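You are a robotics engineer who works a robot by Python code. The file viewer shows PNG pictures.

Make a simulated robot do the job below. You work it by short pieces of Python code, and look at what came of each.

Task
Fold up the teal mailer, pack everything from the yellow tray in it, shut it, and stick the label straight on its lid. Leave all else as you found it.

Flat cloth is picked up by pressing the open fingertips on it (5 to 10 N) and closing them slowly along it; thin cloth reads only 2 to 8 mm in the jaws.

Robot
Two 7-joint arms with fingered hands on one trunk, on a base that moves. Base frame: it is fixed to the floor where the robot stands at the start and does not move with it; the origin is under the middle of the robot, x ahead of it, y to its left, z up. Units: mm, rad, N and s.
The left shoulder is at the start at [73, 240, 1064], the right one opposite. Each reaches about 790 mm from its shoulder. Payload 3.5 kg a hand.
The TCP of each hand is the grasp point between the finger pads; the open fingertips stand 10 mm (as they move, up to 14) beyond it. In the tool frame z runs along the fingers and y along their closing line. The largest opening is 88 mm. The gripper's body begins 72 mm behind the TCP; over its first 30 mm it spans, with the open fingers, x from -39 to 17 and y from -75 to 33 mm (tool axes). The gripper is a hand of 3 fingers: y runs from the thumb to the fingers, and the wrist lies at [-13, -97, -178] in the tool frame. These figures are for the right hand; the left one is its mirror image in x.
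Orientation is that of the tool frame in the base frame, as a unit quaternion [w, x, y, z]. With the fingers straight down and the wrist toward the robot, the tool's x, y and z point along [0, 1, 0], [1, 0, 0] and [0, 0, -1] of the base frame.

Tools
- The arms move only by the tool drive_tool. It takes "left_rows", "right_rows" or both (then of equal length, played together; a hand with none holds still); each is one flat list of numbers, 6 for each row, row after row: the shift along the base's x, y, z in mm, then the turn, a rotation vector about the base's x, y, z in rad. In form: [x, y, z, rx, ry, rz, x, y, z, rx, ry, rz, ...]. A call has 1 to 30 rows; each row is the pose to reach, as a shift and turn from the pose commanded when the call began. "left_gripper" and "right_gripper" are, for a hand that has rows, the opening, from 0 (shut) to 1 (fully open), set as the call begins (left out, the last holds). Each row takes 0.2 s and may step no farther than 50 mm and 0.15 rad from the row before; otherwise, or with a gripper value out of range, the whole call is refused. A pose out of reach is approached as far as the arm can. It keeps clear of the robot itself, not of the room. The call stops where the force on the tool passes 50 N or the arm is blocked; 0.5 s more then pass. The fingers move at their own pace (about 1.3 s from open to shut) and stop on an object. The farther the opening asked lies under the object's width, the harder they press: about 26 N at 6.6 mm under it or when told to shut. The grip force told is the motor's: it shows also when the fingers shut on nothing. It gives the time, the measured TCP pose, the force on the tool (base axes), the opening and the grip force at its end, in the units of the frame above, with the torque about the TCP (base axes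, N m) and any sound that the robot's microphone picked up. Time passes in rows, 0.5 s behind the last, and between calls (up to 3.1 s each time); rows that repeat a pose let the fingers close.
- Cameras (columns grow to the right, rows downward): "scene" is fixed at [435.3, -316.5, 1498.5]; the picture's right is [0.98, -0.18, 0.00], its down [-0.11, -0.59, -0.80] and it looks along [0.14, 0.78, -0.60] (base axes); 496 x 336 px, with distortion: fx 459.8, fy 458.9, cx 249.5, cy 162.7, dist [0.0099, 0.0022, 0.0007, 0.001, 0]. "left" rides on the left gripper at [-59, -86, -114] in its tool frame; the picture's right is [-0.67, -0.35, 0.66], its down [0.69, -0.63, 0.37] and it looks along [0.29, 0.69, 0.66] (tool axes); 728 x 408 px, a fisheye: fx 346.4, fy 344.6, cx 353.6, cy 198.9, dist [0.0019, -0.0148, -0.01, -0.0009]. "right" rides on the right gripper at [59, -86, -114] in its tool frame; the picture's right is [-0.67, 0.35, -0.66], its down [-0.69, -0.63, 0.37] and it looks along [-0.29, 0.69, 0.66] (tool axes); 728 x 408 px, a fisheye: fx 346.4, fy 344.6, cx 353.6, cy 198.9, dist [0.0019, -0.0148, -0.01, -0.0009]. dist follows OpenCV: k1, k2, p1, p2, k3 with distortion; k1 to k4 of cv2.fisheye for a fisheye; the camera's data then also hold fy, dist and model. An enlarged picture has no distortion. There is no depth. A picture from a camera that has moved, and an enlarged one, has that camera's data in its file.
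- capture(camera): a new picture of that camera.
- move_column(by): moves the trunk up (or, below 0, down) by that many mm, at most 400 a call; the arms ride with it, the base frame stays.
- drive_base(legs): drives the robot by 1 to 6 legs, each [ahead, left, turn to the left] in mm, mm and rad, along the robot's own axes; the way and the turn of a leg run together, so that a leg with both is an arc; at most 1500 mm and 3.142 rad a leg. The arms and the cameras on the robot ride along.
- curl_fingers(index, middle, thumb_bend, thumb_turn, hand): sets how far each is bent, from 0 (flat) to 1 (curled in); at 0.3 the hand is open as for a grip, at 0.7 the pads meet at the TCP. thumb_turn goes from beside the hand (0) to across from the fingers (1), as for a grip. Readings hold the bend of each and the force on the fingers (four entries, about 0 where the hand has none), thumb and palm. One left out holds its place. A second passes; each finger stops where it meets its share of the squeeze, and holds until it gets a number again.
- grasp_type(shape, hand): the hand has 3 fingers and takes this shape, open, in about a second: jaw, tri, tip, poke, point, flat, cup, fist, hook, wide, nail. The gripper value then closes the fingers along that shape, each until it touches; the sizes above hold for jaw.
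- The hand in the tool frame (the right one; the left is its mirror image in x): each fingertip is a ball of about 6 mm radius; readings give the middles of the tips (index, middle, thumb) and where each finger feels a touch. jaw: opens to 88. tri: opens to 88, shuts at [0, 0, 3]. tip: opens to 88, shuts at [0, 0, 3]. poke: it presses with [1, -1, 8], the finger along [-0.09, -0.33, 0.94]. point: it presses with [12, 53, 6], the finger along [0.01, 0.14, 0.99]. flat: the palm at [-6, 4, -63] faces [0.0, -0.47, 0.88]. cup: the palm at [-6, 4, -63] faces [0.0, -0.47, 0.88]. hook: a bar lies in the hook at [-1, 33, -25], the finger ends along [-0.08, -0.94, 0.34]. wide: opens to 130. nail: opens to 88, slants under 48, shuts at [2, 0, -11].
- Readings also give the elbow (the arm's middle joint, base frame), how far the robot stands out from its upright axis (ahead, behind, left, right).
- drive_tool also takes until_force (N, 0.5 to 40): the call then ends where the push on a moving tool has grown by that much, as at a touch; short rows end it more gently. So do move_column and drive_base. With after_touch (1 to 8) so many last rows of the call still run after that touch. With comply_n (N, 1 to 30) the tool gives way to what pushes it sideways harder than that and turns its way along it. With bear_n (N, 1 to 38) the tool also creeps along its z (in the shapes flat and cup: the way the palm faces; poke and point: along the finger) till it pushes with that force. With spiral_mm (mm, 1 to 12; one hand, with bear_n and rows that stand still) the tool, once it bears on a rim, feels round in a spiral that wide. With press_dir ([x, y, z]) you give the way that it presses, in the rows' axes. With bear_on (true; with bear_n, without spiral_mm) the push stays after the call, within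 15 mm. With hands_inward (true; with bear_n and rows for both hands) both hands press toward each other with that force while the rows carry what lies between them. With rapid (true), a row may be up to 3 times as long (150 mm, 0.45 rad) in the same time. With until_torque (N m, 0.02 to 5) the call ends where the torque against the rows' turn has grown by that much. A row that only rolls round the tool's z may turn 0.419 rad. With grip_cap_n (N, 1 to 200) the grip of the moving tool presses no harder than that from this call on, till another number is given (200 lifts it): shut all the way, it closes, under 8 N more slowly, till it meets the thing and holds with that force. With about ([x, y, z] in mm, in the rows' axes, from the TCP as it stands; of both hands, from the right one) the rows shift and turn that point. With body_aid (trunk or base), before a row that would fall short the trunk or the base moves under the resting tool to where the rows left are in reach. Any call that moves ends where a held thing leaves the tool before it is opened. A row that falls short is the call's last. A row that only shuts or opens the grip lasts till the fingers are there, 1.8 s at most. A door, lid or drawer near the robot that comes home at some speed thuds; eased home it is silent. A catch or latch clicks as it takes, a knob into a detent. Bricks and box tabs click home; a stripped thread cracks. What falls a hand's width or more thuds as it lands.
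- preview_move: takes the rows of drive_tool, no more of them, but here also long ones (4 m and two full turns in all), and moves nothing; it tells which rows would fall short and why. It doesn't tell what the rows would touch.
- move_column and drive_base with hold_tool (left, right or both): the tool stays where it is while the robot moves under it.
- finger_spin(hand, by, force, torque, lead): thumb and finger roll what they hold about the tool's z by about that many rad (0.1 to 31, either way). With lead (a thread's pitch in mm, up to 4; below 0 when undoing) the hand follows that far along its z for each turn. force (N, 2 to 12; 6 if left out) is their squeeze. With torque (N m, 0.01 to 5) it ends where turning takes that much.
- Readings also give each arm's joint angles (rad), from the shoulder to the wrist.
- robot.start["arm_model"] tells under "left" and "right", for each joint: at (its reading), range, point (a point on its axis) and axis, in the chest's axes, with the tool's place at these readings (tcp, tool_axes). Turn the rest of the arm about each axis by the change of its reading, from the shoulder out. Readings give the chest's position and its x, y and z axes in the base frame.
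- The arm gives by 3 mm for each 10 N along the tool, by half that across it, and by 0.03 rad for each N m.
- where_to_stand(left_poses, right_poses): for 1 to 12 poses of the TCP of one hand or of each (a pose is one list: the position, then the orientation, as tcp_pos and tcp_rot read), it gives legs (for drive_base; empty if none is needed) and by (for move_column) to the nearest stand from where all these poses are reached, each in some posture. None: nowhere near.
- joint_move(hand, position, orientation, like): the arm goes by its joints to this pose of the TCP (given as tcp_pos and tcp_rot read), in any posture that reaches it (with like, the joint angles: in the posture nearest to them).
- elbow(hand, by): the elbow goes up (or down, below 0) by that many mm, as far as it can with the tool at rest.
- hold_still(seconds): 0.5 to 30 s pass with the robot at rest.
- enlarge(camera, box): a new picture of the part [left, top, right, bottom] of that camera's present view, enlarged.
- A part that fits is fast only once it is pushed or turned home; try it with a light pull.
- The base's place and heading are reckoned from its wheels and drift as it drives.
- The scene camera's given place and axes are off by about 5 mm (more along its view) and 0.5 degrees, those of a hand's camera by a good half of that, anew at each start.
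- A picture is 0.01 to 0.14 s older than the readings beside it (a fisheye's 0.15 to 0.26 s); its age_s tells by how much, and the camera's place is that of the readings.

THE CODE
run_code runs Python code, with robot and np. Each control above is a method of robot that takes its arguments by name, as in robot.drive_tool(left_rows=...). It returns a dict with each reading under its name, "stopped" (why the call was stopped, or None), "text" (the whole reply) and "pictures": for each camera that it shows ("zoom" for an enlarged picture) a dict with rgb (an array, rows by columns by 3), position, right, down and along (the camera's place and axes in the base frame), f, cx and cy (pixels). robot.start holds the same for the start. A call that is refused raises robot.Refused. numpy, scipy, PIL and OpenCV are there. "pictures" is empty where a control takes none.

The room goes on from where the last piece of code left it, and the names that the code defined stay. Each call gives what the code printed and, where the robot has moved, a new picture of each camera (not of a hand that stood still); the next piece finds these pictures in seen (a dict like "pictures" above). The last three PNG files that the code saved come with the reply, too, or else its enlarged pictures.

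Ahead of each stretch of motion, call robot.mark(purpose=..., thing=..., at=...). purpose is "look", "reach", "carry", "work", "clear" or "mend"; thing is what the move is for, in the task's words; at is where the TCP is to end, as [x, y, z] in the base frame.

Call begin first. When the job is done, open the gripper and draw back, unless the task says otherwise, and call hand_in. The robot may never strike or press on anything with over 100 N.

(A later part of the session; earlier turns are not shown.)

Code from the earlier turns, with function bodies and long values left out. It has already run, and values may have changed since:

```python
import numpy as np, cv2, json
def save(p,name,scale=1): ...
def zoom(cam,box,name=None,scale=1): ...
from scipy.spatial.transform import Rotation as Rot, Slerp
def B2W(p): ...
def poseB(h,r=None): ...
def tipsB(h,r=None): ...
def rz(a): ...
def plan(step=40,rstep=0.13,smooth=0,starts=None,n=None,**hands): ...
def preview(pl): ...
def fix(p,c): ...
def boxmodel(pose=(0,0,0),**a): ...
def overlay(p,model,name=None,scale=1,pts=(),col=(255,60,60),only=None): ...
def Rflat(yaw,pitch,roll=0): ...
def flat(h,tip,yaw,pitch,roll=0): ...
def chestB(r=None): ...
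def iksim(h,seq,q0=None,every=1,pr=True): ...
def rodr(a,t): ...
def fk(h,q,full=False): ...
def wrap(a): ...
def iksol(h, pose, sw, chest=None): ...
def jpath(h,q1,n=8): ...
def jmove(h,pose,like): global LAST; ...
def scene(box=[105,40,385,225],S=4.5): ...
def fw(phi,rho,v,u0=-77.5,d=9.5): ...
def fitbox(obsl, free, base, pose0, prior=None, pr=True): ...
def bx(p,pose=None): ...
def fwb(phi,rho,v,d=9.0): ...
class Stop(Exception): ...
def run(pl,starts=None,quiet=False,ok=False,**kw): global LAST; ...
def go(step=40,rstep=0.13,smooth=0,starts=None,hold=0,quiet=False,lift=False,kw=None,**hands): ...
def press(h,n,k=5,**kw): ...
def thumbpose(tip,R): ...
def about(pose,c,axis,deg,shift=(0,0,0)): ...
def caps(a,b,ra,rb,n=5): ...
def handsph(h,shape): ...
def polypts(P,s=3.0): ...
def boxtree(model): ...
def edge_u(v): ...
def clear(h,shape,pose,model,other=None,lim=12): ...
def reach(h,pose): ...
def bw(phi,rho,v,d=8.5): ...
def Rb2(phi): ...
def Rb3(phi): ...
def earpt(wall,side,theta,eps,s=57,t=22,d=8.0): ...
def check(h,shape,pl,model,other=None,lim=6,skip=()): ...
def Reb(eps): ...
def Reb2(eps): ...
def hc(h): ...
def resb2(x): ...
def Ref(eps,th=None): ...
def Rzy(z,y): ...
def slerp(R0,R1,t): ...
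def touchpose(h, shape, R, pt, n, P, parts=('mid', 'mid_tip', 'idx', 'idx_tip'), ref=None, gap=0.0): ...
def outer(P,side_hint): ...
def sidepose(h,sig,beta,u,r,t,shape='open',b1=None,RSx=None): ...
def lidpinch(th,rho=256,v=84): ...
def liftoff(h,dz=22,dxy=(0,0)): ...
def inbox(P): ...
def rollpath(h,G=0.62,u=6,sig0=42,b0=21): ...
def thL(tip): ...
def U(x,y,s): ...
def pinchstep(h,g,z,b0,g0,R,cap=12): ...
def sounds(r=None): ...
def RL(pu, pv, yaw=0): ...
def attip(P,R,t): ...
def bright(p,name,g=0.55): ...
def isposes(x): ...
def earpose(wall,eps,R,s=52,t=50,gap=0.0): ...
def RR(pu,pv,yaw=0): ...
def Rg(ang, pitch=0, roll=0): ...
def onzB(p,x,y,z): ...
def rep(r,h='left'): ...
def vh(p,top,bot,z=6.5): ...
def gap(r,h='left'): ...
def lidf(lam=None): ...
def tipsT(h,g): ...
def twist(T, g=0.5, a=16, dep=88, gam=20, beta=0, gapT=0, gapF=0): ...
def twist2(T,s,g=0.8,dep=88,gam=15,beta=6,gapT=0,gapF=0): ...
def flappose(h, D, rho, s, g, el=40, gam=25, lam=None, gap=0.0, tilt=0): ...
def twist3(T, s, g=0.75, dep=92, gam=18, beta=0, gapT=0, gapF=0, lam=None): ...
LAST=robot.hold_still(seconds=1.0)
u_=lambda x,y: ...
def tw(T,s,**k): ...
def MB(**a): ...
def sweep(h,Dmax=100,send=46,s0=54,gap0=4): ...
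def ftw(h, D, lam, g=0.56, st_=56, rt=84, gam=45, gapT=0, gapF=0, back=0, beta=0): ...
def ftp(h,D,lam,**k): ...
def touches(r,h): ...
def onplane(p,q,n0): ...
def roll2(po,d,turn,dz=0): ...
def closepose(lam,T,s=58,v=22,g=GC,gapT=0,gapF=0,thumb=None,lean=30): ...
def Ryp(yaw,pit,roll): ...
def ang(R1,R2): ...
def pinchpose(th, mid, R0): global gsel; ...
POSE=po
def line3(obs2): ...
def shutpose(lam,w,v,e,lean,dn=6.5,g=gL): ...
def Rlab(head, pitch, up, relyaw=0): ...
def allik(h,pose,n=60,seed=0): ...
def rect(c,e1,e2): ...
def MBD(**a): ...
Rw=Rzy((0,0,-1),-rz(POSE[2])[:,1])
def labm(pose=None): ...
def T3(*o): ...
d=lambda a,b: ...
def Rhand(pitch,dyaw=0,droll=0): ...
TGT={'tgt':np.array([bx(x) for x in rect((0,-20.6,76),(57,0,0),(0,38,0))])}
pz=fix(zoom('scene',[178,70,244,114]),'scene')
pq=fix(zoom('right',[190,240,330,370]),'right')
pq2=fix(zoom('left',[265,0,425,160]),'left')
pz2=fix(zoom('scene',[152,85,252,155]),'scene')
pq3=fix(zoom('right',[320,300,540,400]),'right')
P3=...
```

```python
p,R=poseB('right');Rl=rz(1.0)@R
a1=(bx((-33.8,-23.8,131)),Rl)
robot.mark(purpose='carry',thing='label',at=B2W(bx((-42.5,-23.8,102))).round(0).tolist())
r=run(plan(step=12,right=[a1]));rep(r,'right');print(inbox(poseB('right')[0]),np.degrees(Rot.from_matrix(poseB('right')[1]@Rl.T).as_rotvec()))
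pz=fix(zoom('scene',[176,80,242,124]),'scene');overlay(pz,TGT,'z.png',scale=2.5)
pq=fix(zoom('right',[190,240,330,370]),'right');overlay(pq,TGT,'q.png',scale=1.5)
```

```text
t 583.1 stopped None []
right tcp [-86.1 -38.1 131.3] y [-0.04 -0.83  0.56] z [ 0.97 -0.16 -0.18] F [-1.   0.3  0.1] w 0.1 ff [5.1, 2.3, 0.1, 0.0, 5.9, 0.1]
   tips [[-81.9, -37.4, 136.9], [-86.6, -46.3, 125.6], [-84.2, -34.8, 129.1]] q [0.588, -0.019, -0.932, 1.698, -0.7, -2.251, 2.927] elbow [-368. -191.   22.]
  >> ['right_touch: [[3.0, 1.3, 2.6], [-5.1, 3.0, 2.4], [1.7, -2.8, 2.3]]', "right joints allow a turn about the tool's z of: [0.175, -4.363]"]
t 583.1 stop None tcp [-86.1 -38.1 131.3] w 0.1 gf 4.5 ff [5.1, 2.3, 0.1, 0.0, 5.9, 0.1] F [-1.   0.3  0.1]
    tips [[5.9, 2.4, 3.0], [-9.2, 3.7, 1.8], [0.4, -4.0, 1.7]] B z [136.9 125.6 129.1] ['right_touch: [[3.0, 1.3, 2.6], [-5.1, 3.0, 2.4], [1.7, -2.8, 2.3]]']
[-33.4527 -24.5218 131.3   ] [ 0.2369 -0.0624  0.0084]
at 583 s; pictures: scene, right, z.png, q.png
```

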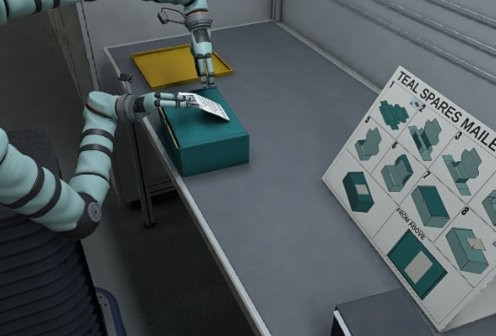

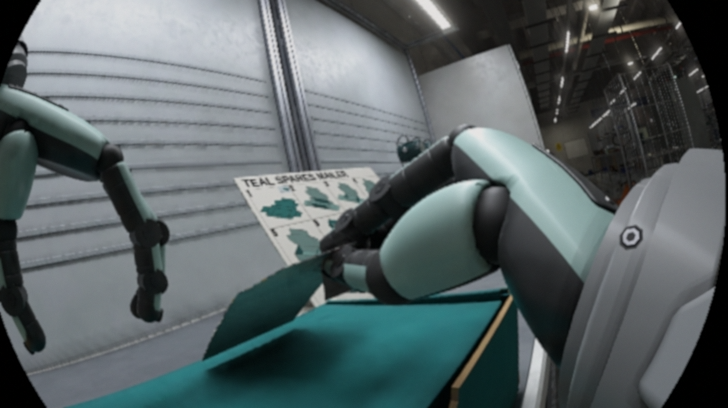

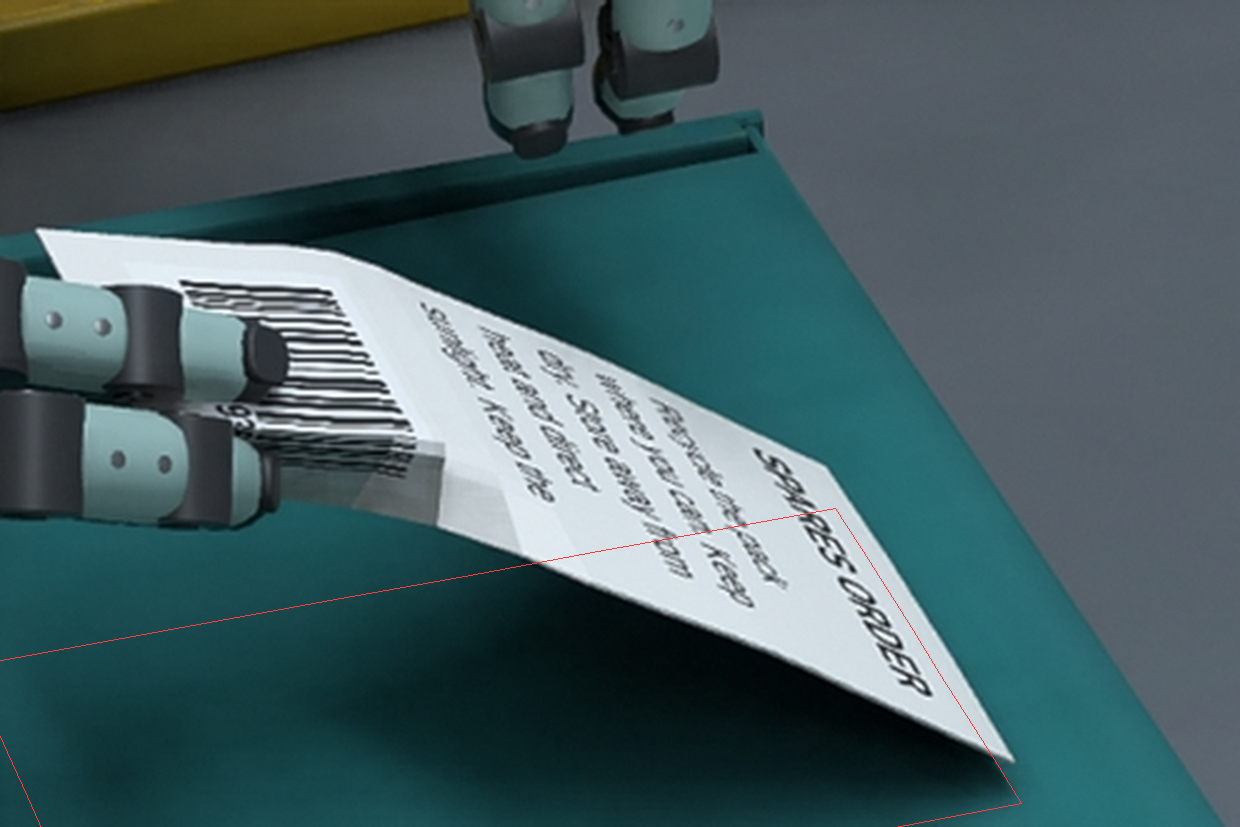

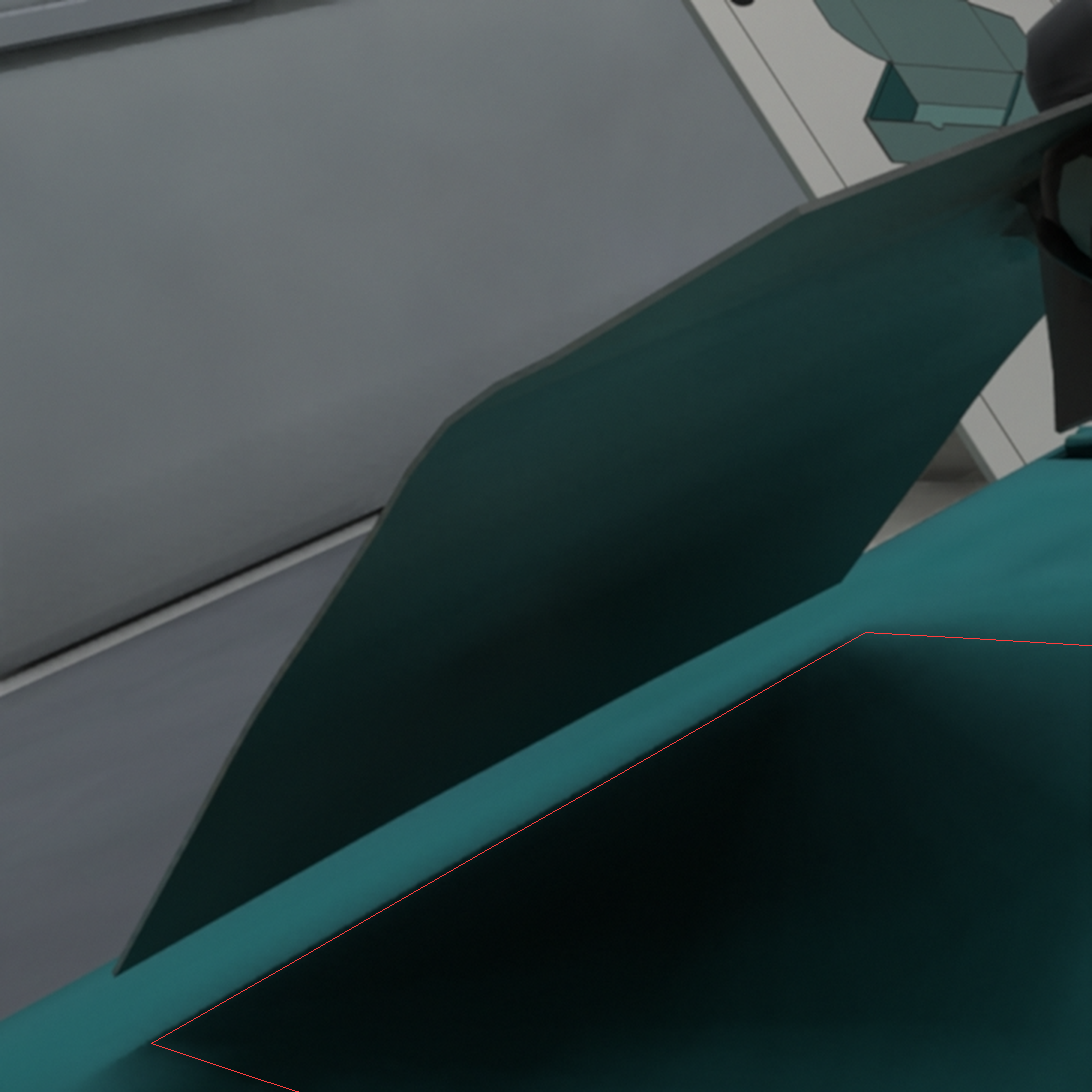

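```python
P3={'FL':T3((pz,*U(826,466,2.5)),(pq,*U(116,975,1.5))),'FR':T3((pz,*U(1016,762,2.5)),(pq,*U(842,581,1.5))),'NL':T3((pz,*U(36,229,2.5)),(pq,*U(801,210,1.5)))}
for k,(X,e) in P3.items(): print(k,inbox(X).round(1),e)
arc=[(bx((u_0,-24.2,z_)),Rl) for u_0,z_ in((-33.5,125),(-37,117),(-40,109),(-42,102))]
plr=plan(step=6,smooth=4,right=arc);preview(plr);check('right',0.02,plr['right'],MB(L=91),(0.55,poseB('left')),5)
r=run(plr);rep(r,'right');print(inbox(poseB('right')[0]),np.degrees(Rot.from_matrix(poseB('right')[1]@Rl.T).as_rotvec()))
pz=fix(zoom('scene',[172,86,238,130]),'scene');overlay(pz,TGT,'z.png',scale=2.5)
pl_=hc('left');overlay(pl_,TGT,'l.png',scale=2)
pq=fix(zoom('right',[170,230,370,370]),'right');overlay(pq,TGT,'q.png',scale=1.5)
```

```text
FL [56.5 18.9 82. ] [0.4, 0.4]
FR [ 56.9 -57.5  81.7] [0.5, 0.5]
NL [-42.7  17.8 134.7] [0.1, 0.1]
6 rows: every row is in reach
right fingertips at the last pose, as now bent (base frame): [[454.0, 584.0, 969.0], [451.0, 575.0, 958.0], [450.0, 586.0, 961.0]]
t 584.8 stopped None []
right tcp [-93.5 -36.8 101.5] y [-0.04 -0.83  0.56] z [ 0.97 -0.16 -0.18] F [0.2 0.1 0.2] w 0.1 ff [4.9, 1.8, 0.0, 0.0, 5.1, 0.0]
   tips [[-89.3, -36.2, 107.1], [-93.5, -45.3, 95.9], [-91.1, -34.4, 99.0]] q [0.539, -0.017, -0.962, 1.649, -0.716, -2.264, 3.012] elbow [-385. -194.   17.]
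  >> ['right_touch: [[3.4, 1.0, 3.1], [-4.8, 2.9, 2.4], [1.1, -1.9, 1.9]]', "right joints allow a turn about the tool's z of: [0.0, -4.363]"]
t 584.8 stop None tcp [-93.5 -36.8 101.5] w 0.1 gf 3.6 ff [4.9, 1.8, 0.0, 0.0, 5.1, 0.0] F [0.2 0.1 0.2]
    tips [[5.9, 2.4, 3.0], [-9.1, 3.9, 2.3], [-0.1, -3.5, 2.4]] B z [107.1  95.9  99. ] ['right_touch: [[3.4, 1.0, 3.1], [-4.8, 2.9, 2.4], [1.1, -1.9, 1.9]]']
[-40.9319 -23.7721 101.5   ] [ 0.2369 -0.0624  0.0084]
at 585 s; pictures: scene, right, z.png, l.png, q.png
```

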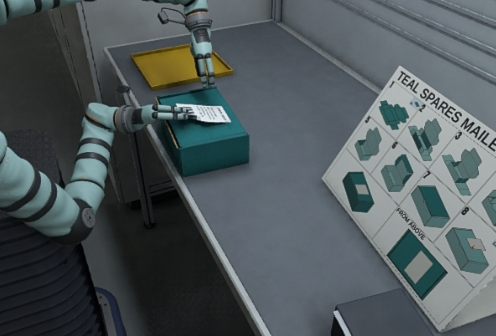

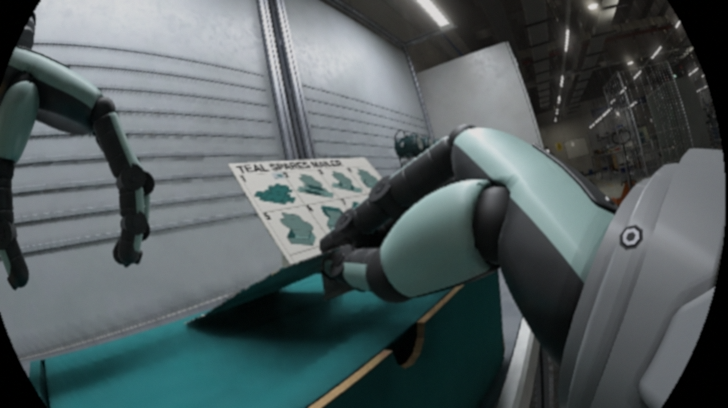

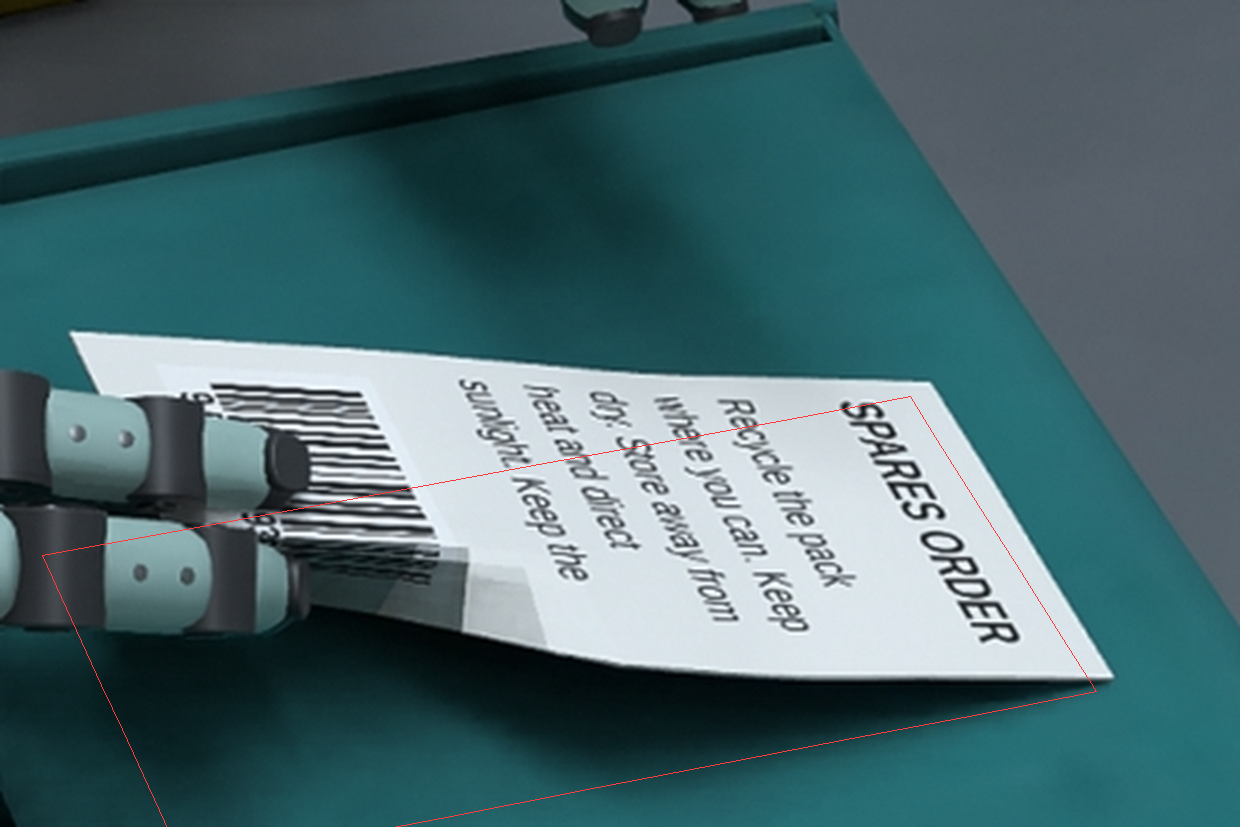

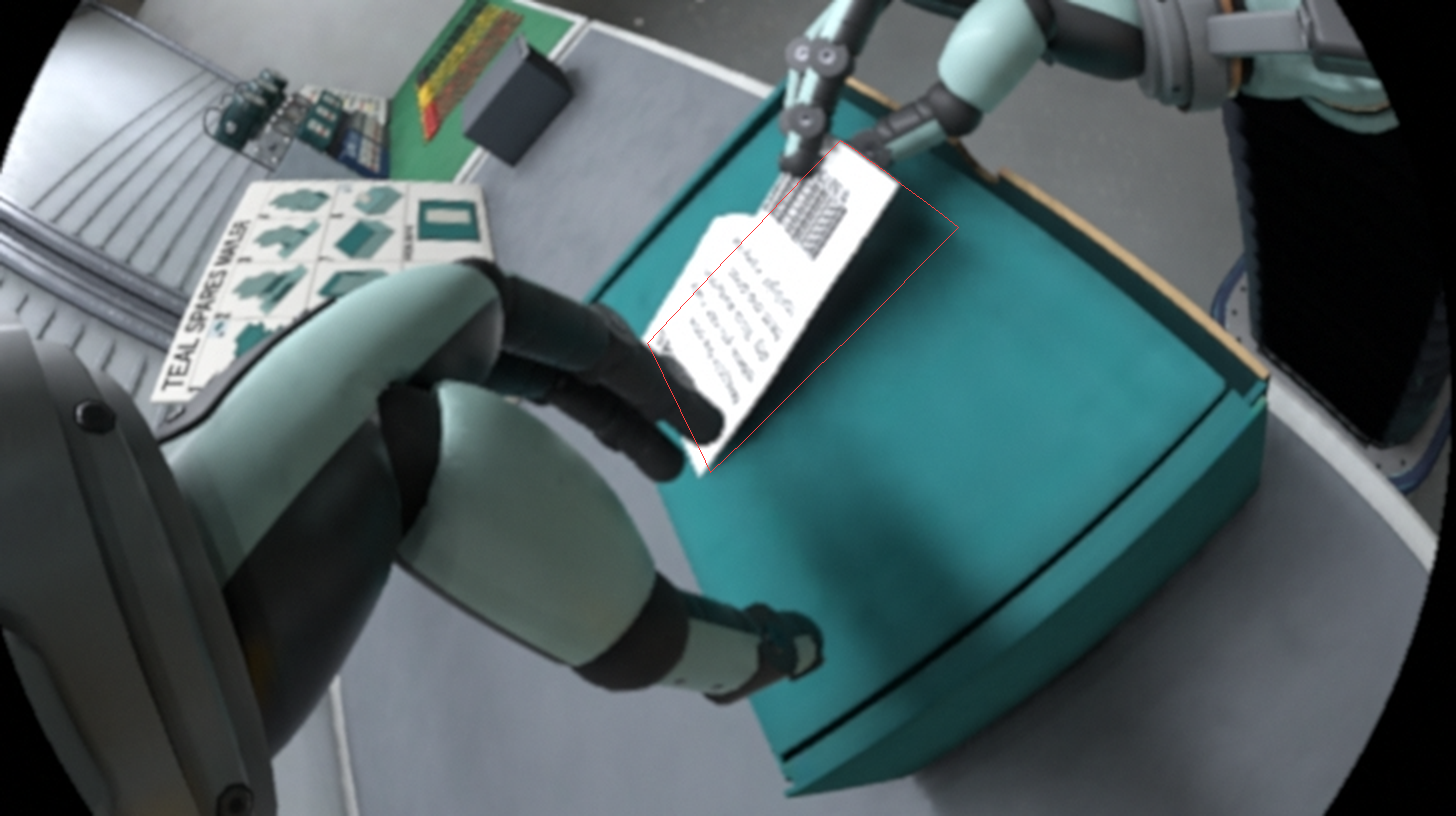

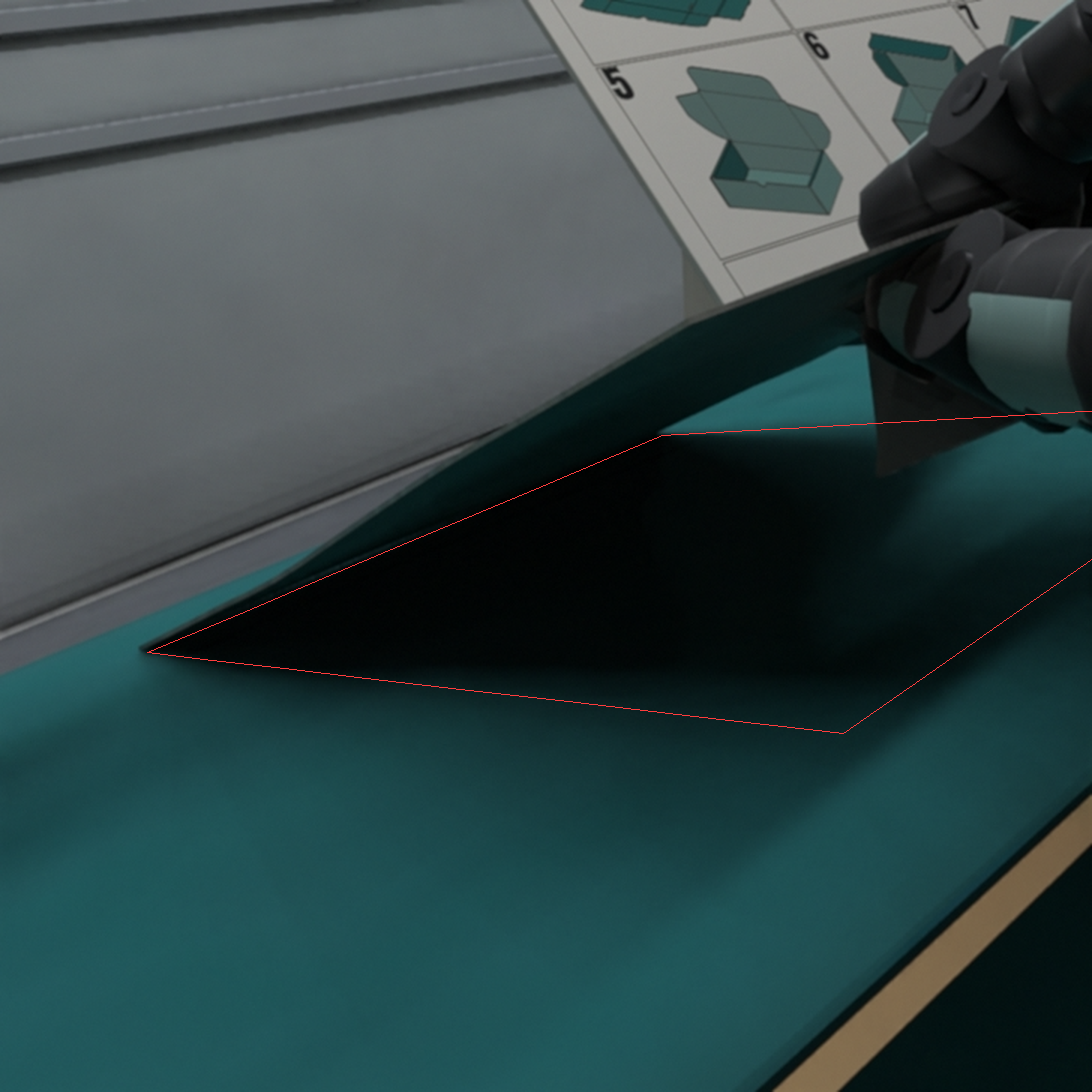

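```python
l1=(bx((43,5,112)),Rw);l2=(bx((44,-19.3,99)),Rw);l3=(bx((44,-19.3,80)),Rw)
pll=plan(step=25,smooth=16,left=[l1,l2]);check('left',0.55,pll['left'],MB(L=91),(0.02,poseB('right')),8);preview(plan(step=25,left=[l1,l2,l3]))
robot.mark(purpose='work',thing='label (press its far end on the lid)',at=B2W(bx((44,-19.3,85))).round(0).tolist())
r=run(pll,quiet=True);print(inbox(tipsB('left')).round(1))
r=run(plan(step=4,left=[l3]),until_force=3,quiet=True);rep(r,'left')
r=press('left',7,quiet=True);rep(r,'left');rep(r,'right');print(inbox(tipsB('left')).round(1))
pz=fix(zoom('scene',[172,86,238,130]),'scene');overlay(pz,TGT,'z.png',scale=2.5)
pl_=hc('left');overlay(pl_,TGT,'l.png',scale=2)
pq=fix(zoom('right',[170,230,370,370]),'right');overlay(pq,TGT,'q.png',scale=1.5)
```

```text
5 rows: every row is in reach
left fingertips at the last pose, as now bent (base frame): [[534.0, 571.0, 939.0], [548.0, 574.0, 940.0], [529.0, 632.0, 940.0]]
[[ 40.8 -49.2  95.9]
 [ 55.1 -49.5  97.3]
 [ 46.1  11.9  96.2]]
t 587.8 stopped stopped in row 6 (left hand): the force on the tool changed by as much as was asked; the commanded pose now lies on the row's line, as far along as the tool got []
left tcp [ -9.  -37.6  89.3] y [-0.07 -1.    0.  ] z [ 0. -0. -1.] F [-0.7  0.6  0.2] w 49.9 ff [0.0, 0.5, 0.0, 0.0, 0.0, 0.0]
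   tips [[-16.1, -66.7, 85.2], [-1.6, -68.8, 86.6], [-7.0, -6.0, 85.3]] q [1.581, 0.492, -1.276, 1.077, 2.353, -1.25, -0.531] elbow [-194.  262.  285.]
  >> ['left_touch: [-, [11.5, 30.0, 9.7], -]', 'right_touch: [[2.9, 1.3, 3.1], [-4.0, 2.2, 3.3], [1.9, -1.5, 2.6]]', "left joints allow a turn about the tool's z of: [0.524, -2.618]", "stopped in row 6 (left hand): the force on the tool changed by as much as was asked; the commanded pose now lies on the row's line, as far along as the tool got"]
t 587.8 stop stopped in row 6 (left hand): the force on the tool changed by as much as was asked; the commanded pose now lies on the row's line, as far along as the tool got tcp [ -9.  -37.6  89.3] w 49.9 gf 0.1 ff [0.0, 0.5, 0.0, 0.0, 0.0, 0.0] F [-0.7  0.6  0.2]
    tips [[-5.2, 29.5, 4.2], [9.5, 30.7, 2.8], [0.0, -31.6, 3.9]] B z [85.2 86.6 85.3] ['left_touch: [-, [11.5, 30.0, 9.7], -]']
t 589.2 stop None tcp [ -7.8 -38.4  88.4] w 47.9 gf 0.1 ff [0.0, 7.2, 0.0, 0.1, 0.0, 0.1] F [-0.5 -0.   6.4]
    tips [[-5.2, 29.5, 4.2], [9.1, 29.9, 3.5], [-0.3, -30.5, 1.7]] B z [84.4 85.1 86.5] ['left_touch: [-, [12.8, 29.0, 10.0], -]']
t 589.2 stop None tcp [-93.6 -38.8 102. ] w 0.1 gf 4.1 ff [4.6, 2.0, 0.1, 0.0, 4.9, 0.0] F [ 1.1 -0.4 -0.7]
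    tips [[5.9, 2.4, 3.0], [-9.1, 3.9, 2.3], [-0.1, -3.5, 2.4]] B z [107.6  96.4  99.5] ['right_touch: [[2.0, 1.2, 2.7], [-5.9, 2.8, 2.6], [2.1, -1.9, 1.7]]']
[[ 39.4 -49.4  84.4]
 [ 53.7 -49.8  85.1]
 [ 44.5  10.6  86.5]]
at 589 s; pictures: scene, left, z.png, l.png, q.png
```

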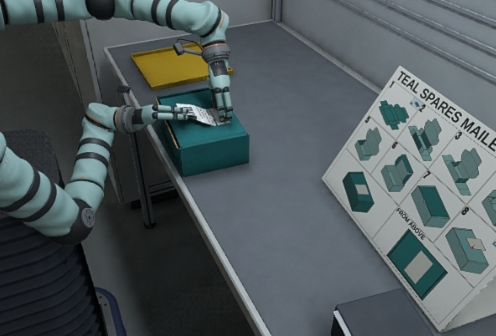

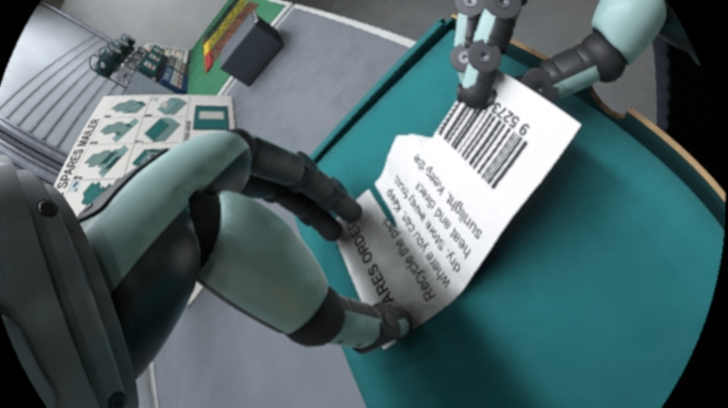

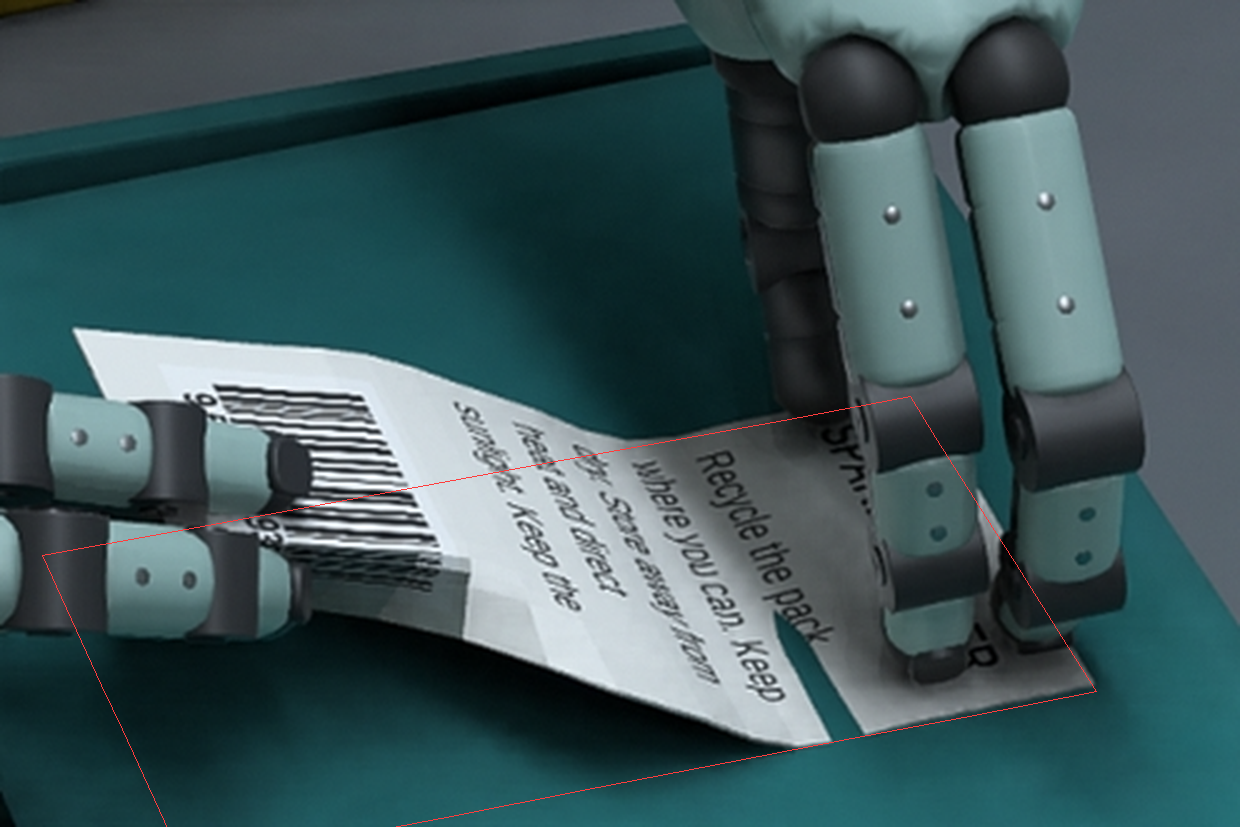

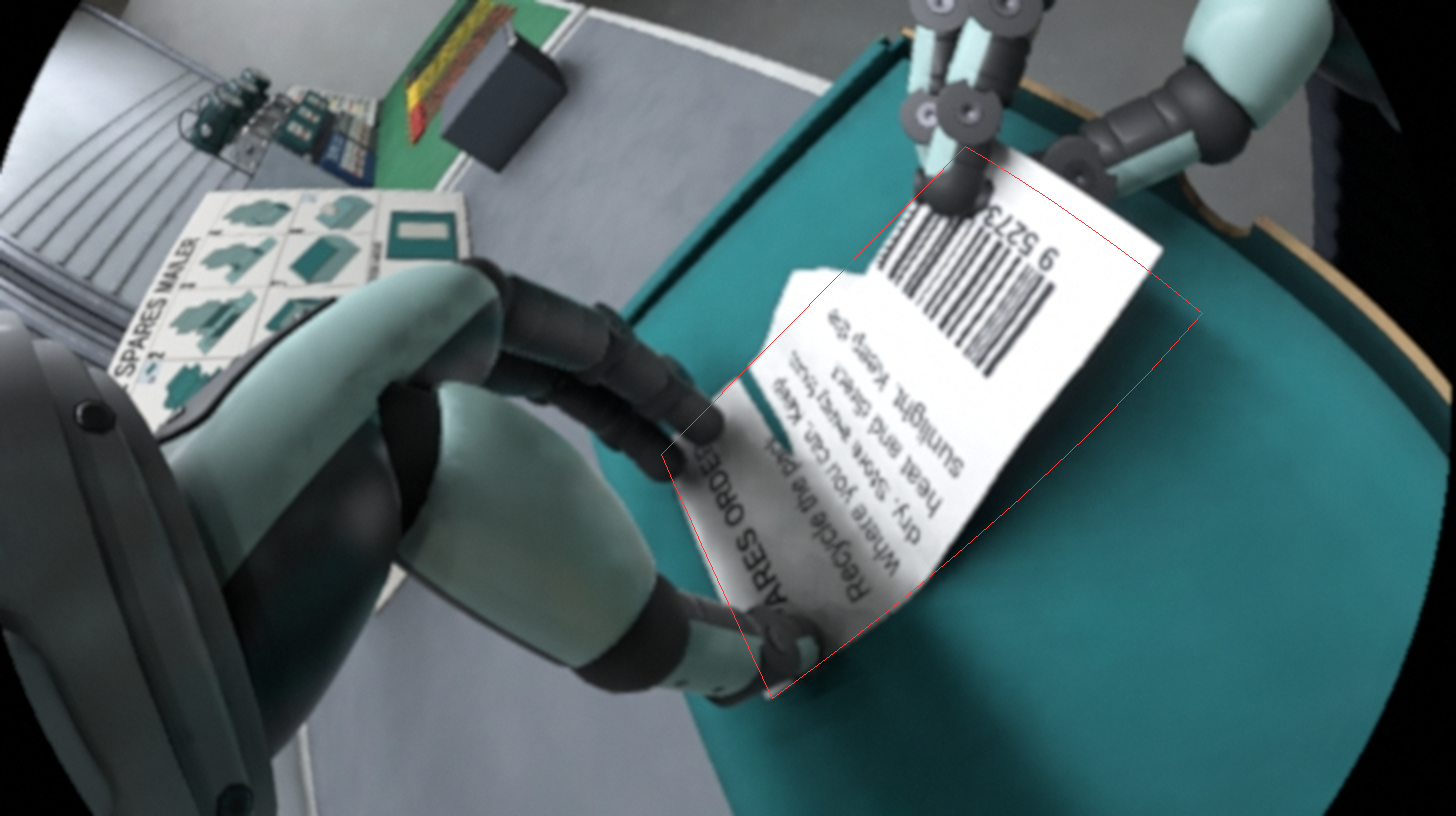

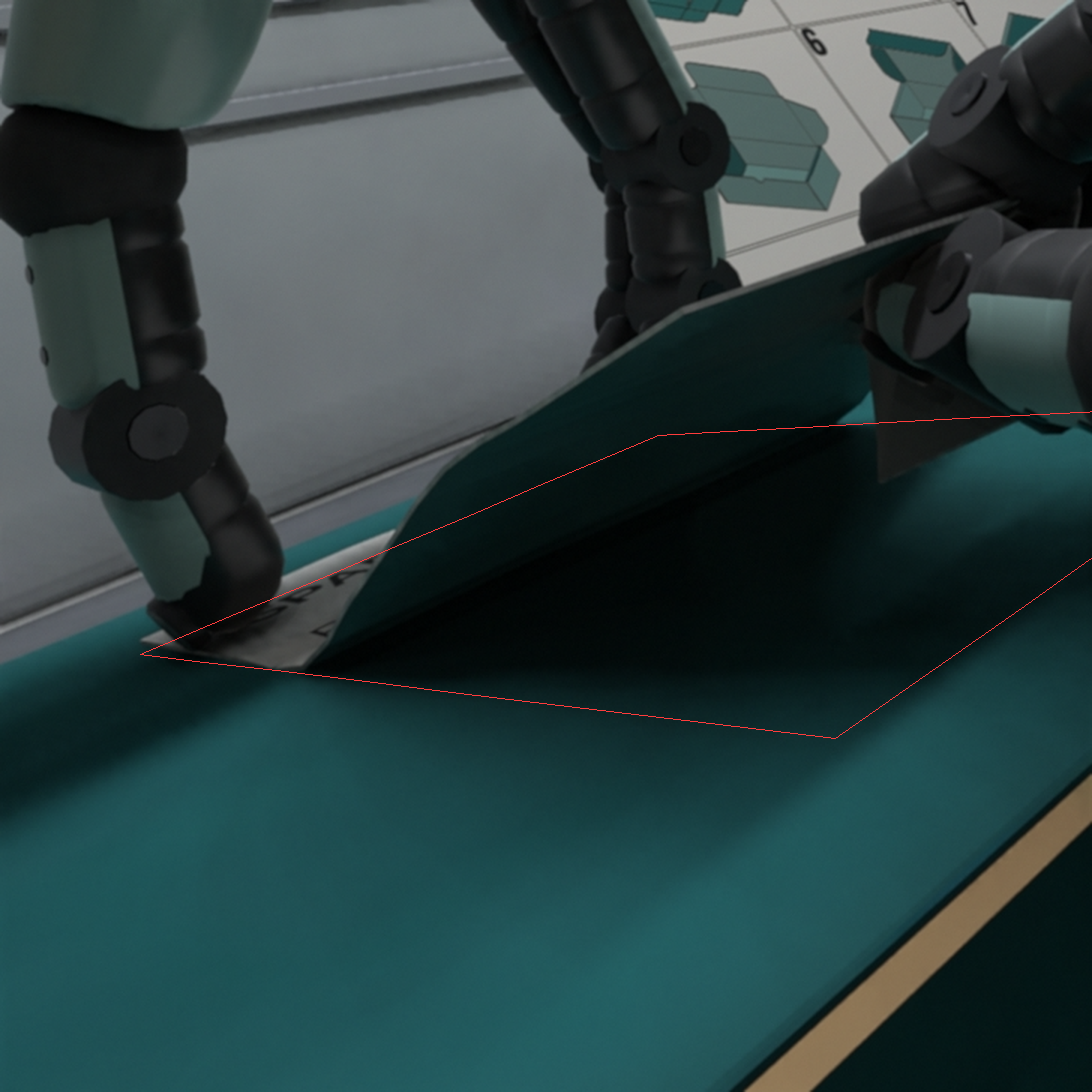

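```python
eu=rz(POSE[2])[:,0];ev=rz(POSE[2])[:,1]
c_=touches(LAST,'left')[1];tp=about(poseB('left'),c_,eu,-3.0)
r=run({'left':plan(n=2,left=[tp])['left']+[tp]*3},bear_n=9,bear_on=True,quiet=True);rep(r,'left');rep(r,'right');print(inbox(tipsB('left')).round(1))
```

```text
t 590.5 stop None tcp [ -9.  -37.4  89. ] w 47.9 gf 0.0 ff [0.1, 0.0, 0.0, 0.0, 8.1, 0.1] F [ 0.7 -0.8 10.6]
    tips [[-5.2, 29.5, 4.2], [9.1, 29.9, 3.5], [1.3, -29.6, 1.6]] B z [86.2 86.9 86. ] ['left_touch: [-, -, [-1.6, -33.8, 8.5]]']
t 590.5 stop None tcp [-93.5 -38.8 102. ] w 0.1 gf 3.7 ff [4.7, 2.0, 0.0, 0.1, 4.8, 0.0] F [ 1.1 -0.2 -0.8]
    tips [[5.9, 2.4, 3.0], [-9.1, 3.9, 2.3], [-0.1, -3.5, 2.4]] B z [107.6  96.4  99.5] ['right_touch: [[2.9, 0.5, 3.3], [-5.6, 2.9, 2.4], [2.2, -2.4, 2.6]]']
[[ 38.3 -48.7  86.2]
 [ 52.6 -49.   86.9]
 [ 44.6  10.5  86. ]]
at 590 s; pictures: scene
```

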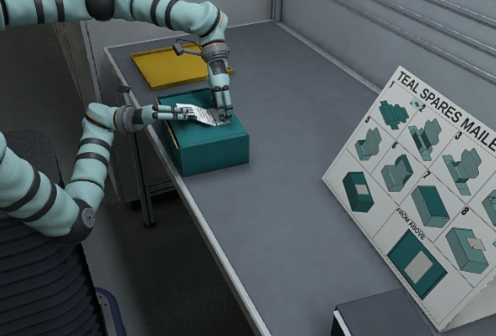

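```python
p,R=poseB('right')
robot.mark(purpose='clear',thing='label',at=B2W(p-45*eu+[0,0,12]).round(0).tolist())
r=run({'right':[(p,R)]},right_gripper=0.22,grip_cap_n=20,quiet=True);rep(r,'right');rep(r,'left')
pz=fix(zoom('scene',[165,86,237,134]),'scene');overlay(pz,TGT,'z.png',scale=2.5)
pl_=hc('left');overlay(pl_,TGT,'l.png',scale=2)
pq=fix(zoom('right',[170,200,400,370]),'right');overlay(pq,TGT,'q.png',scale=1.5)
```

```text
t 592.0 stop None tcp [-94.1 -38.6 102.3] w 25.6 gf 1.8 ff [0.1, 0.1, 0.1, 0.0, 0.0, 0.0] F [ 0.3 -0.9 -0.2]
    tips [[4.6, 16.0, 3.1], [-8.7, 16.1, 3.2], [0.0, -21.2, 1.7]] B z [114.4 103.7  90.2] []
t 592.0 stop None tcp [ -8.9 -37.   89.2] w 49.2 gf 0.0 ff [0.0, 0.1, 0.0, 0.1, 8.5, 0.0] F [ 0.9 -1.1  8.6]
    tips [[-5.2, 29.5, 4.2], [9.1, 29.9, 3.5], [-0.4, -32.2, 1.3]] B z [86.4 87.1 86.4] ['left_touch: [-, -, [-2.1, -34.5, 9.5]]']
at 592 s; pictures: scene, right, z.png, l.png, q.png
```

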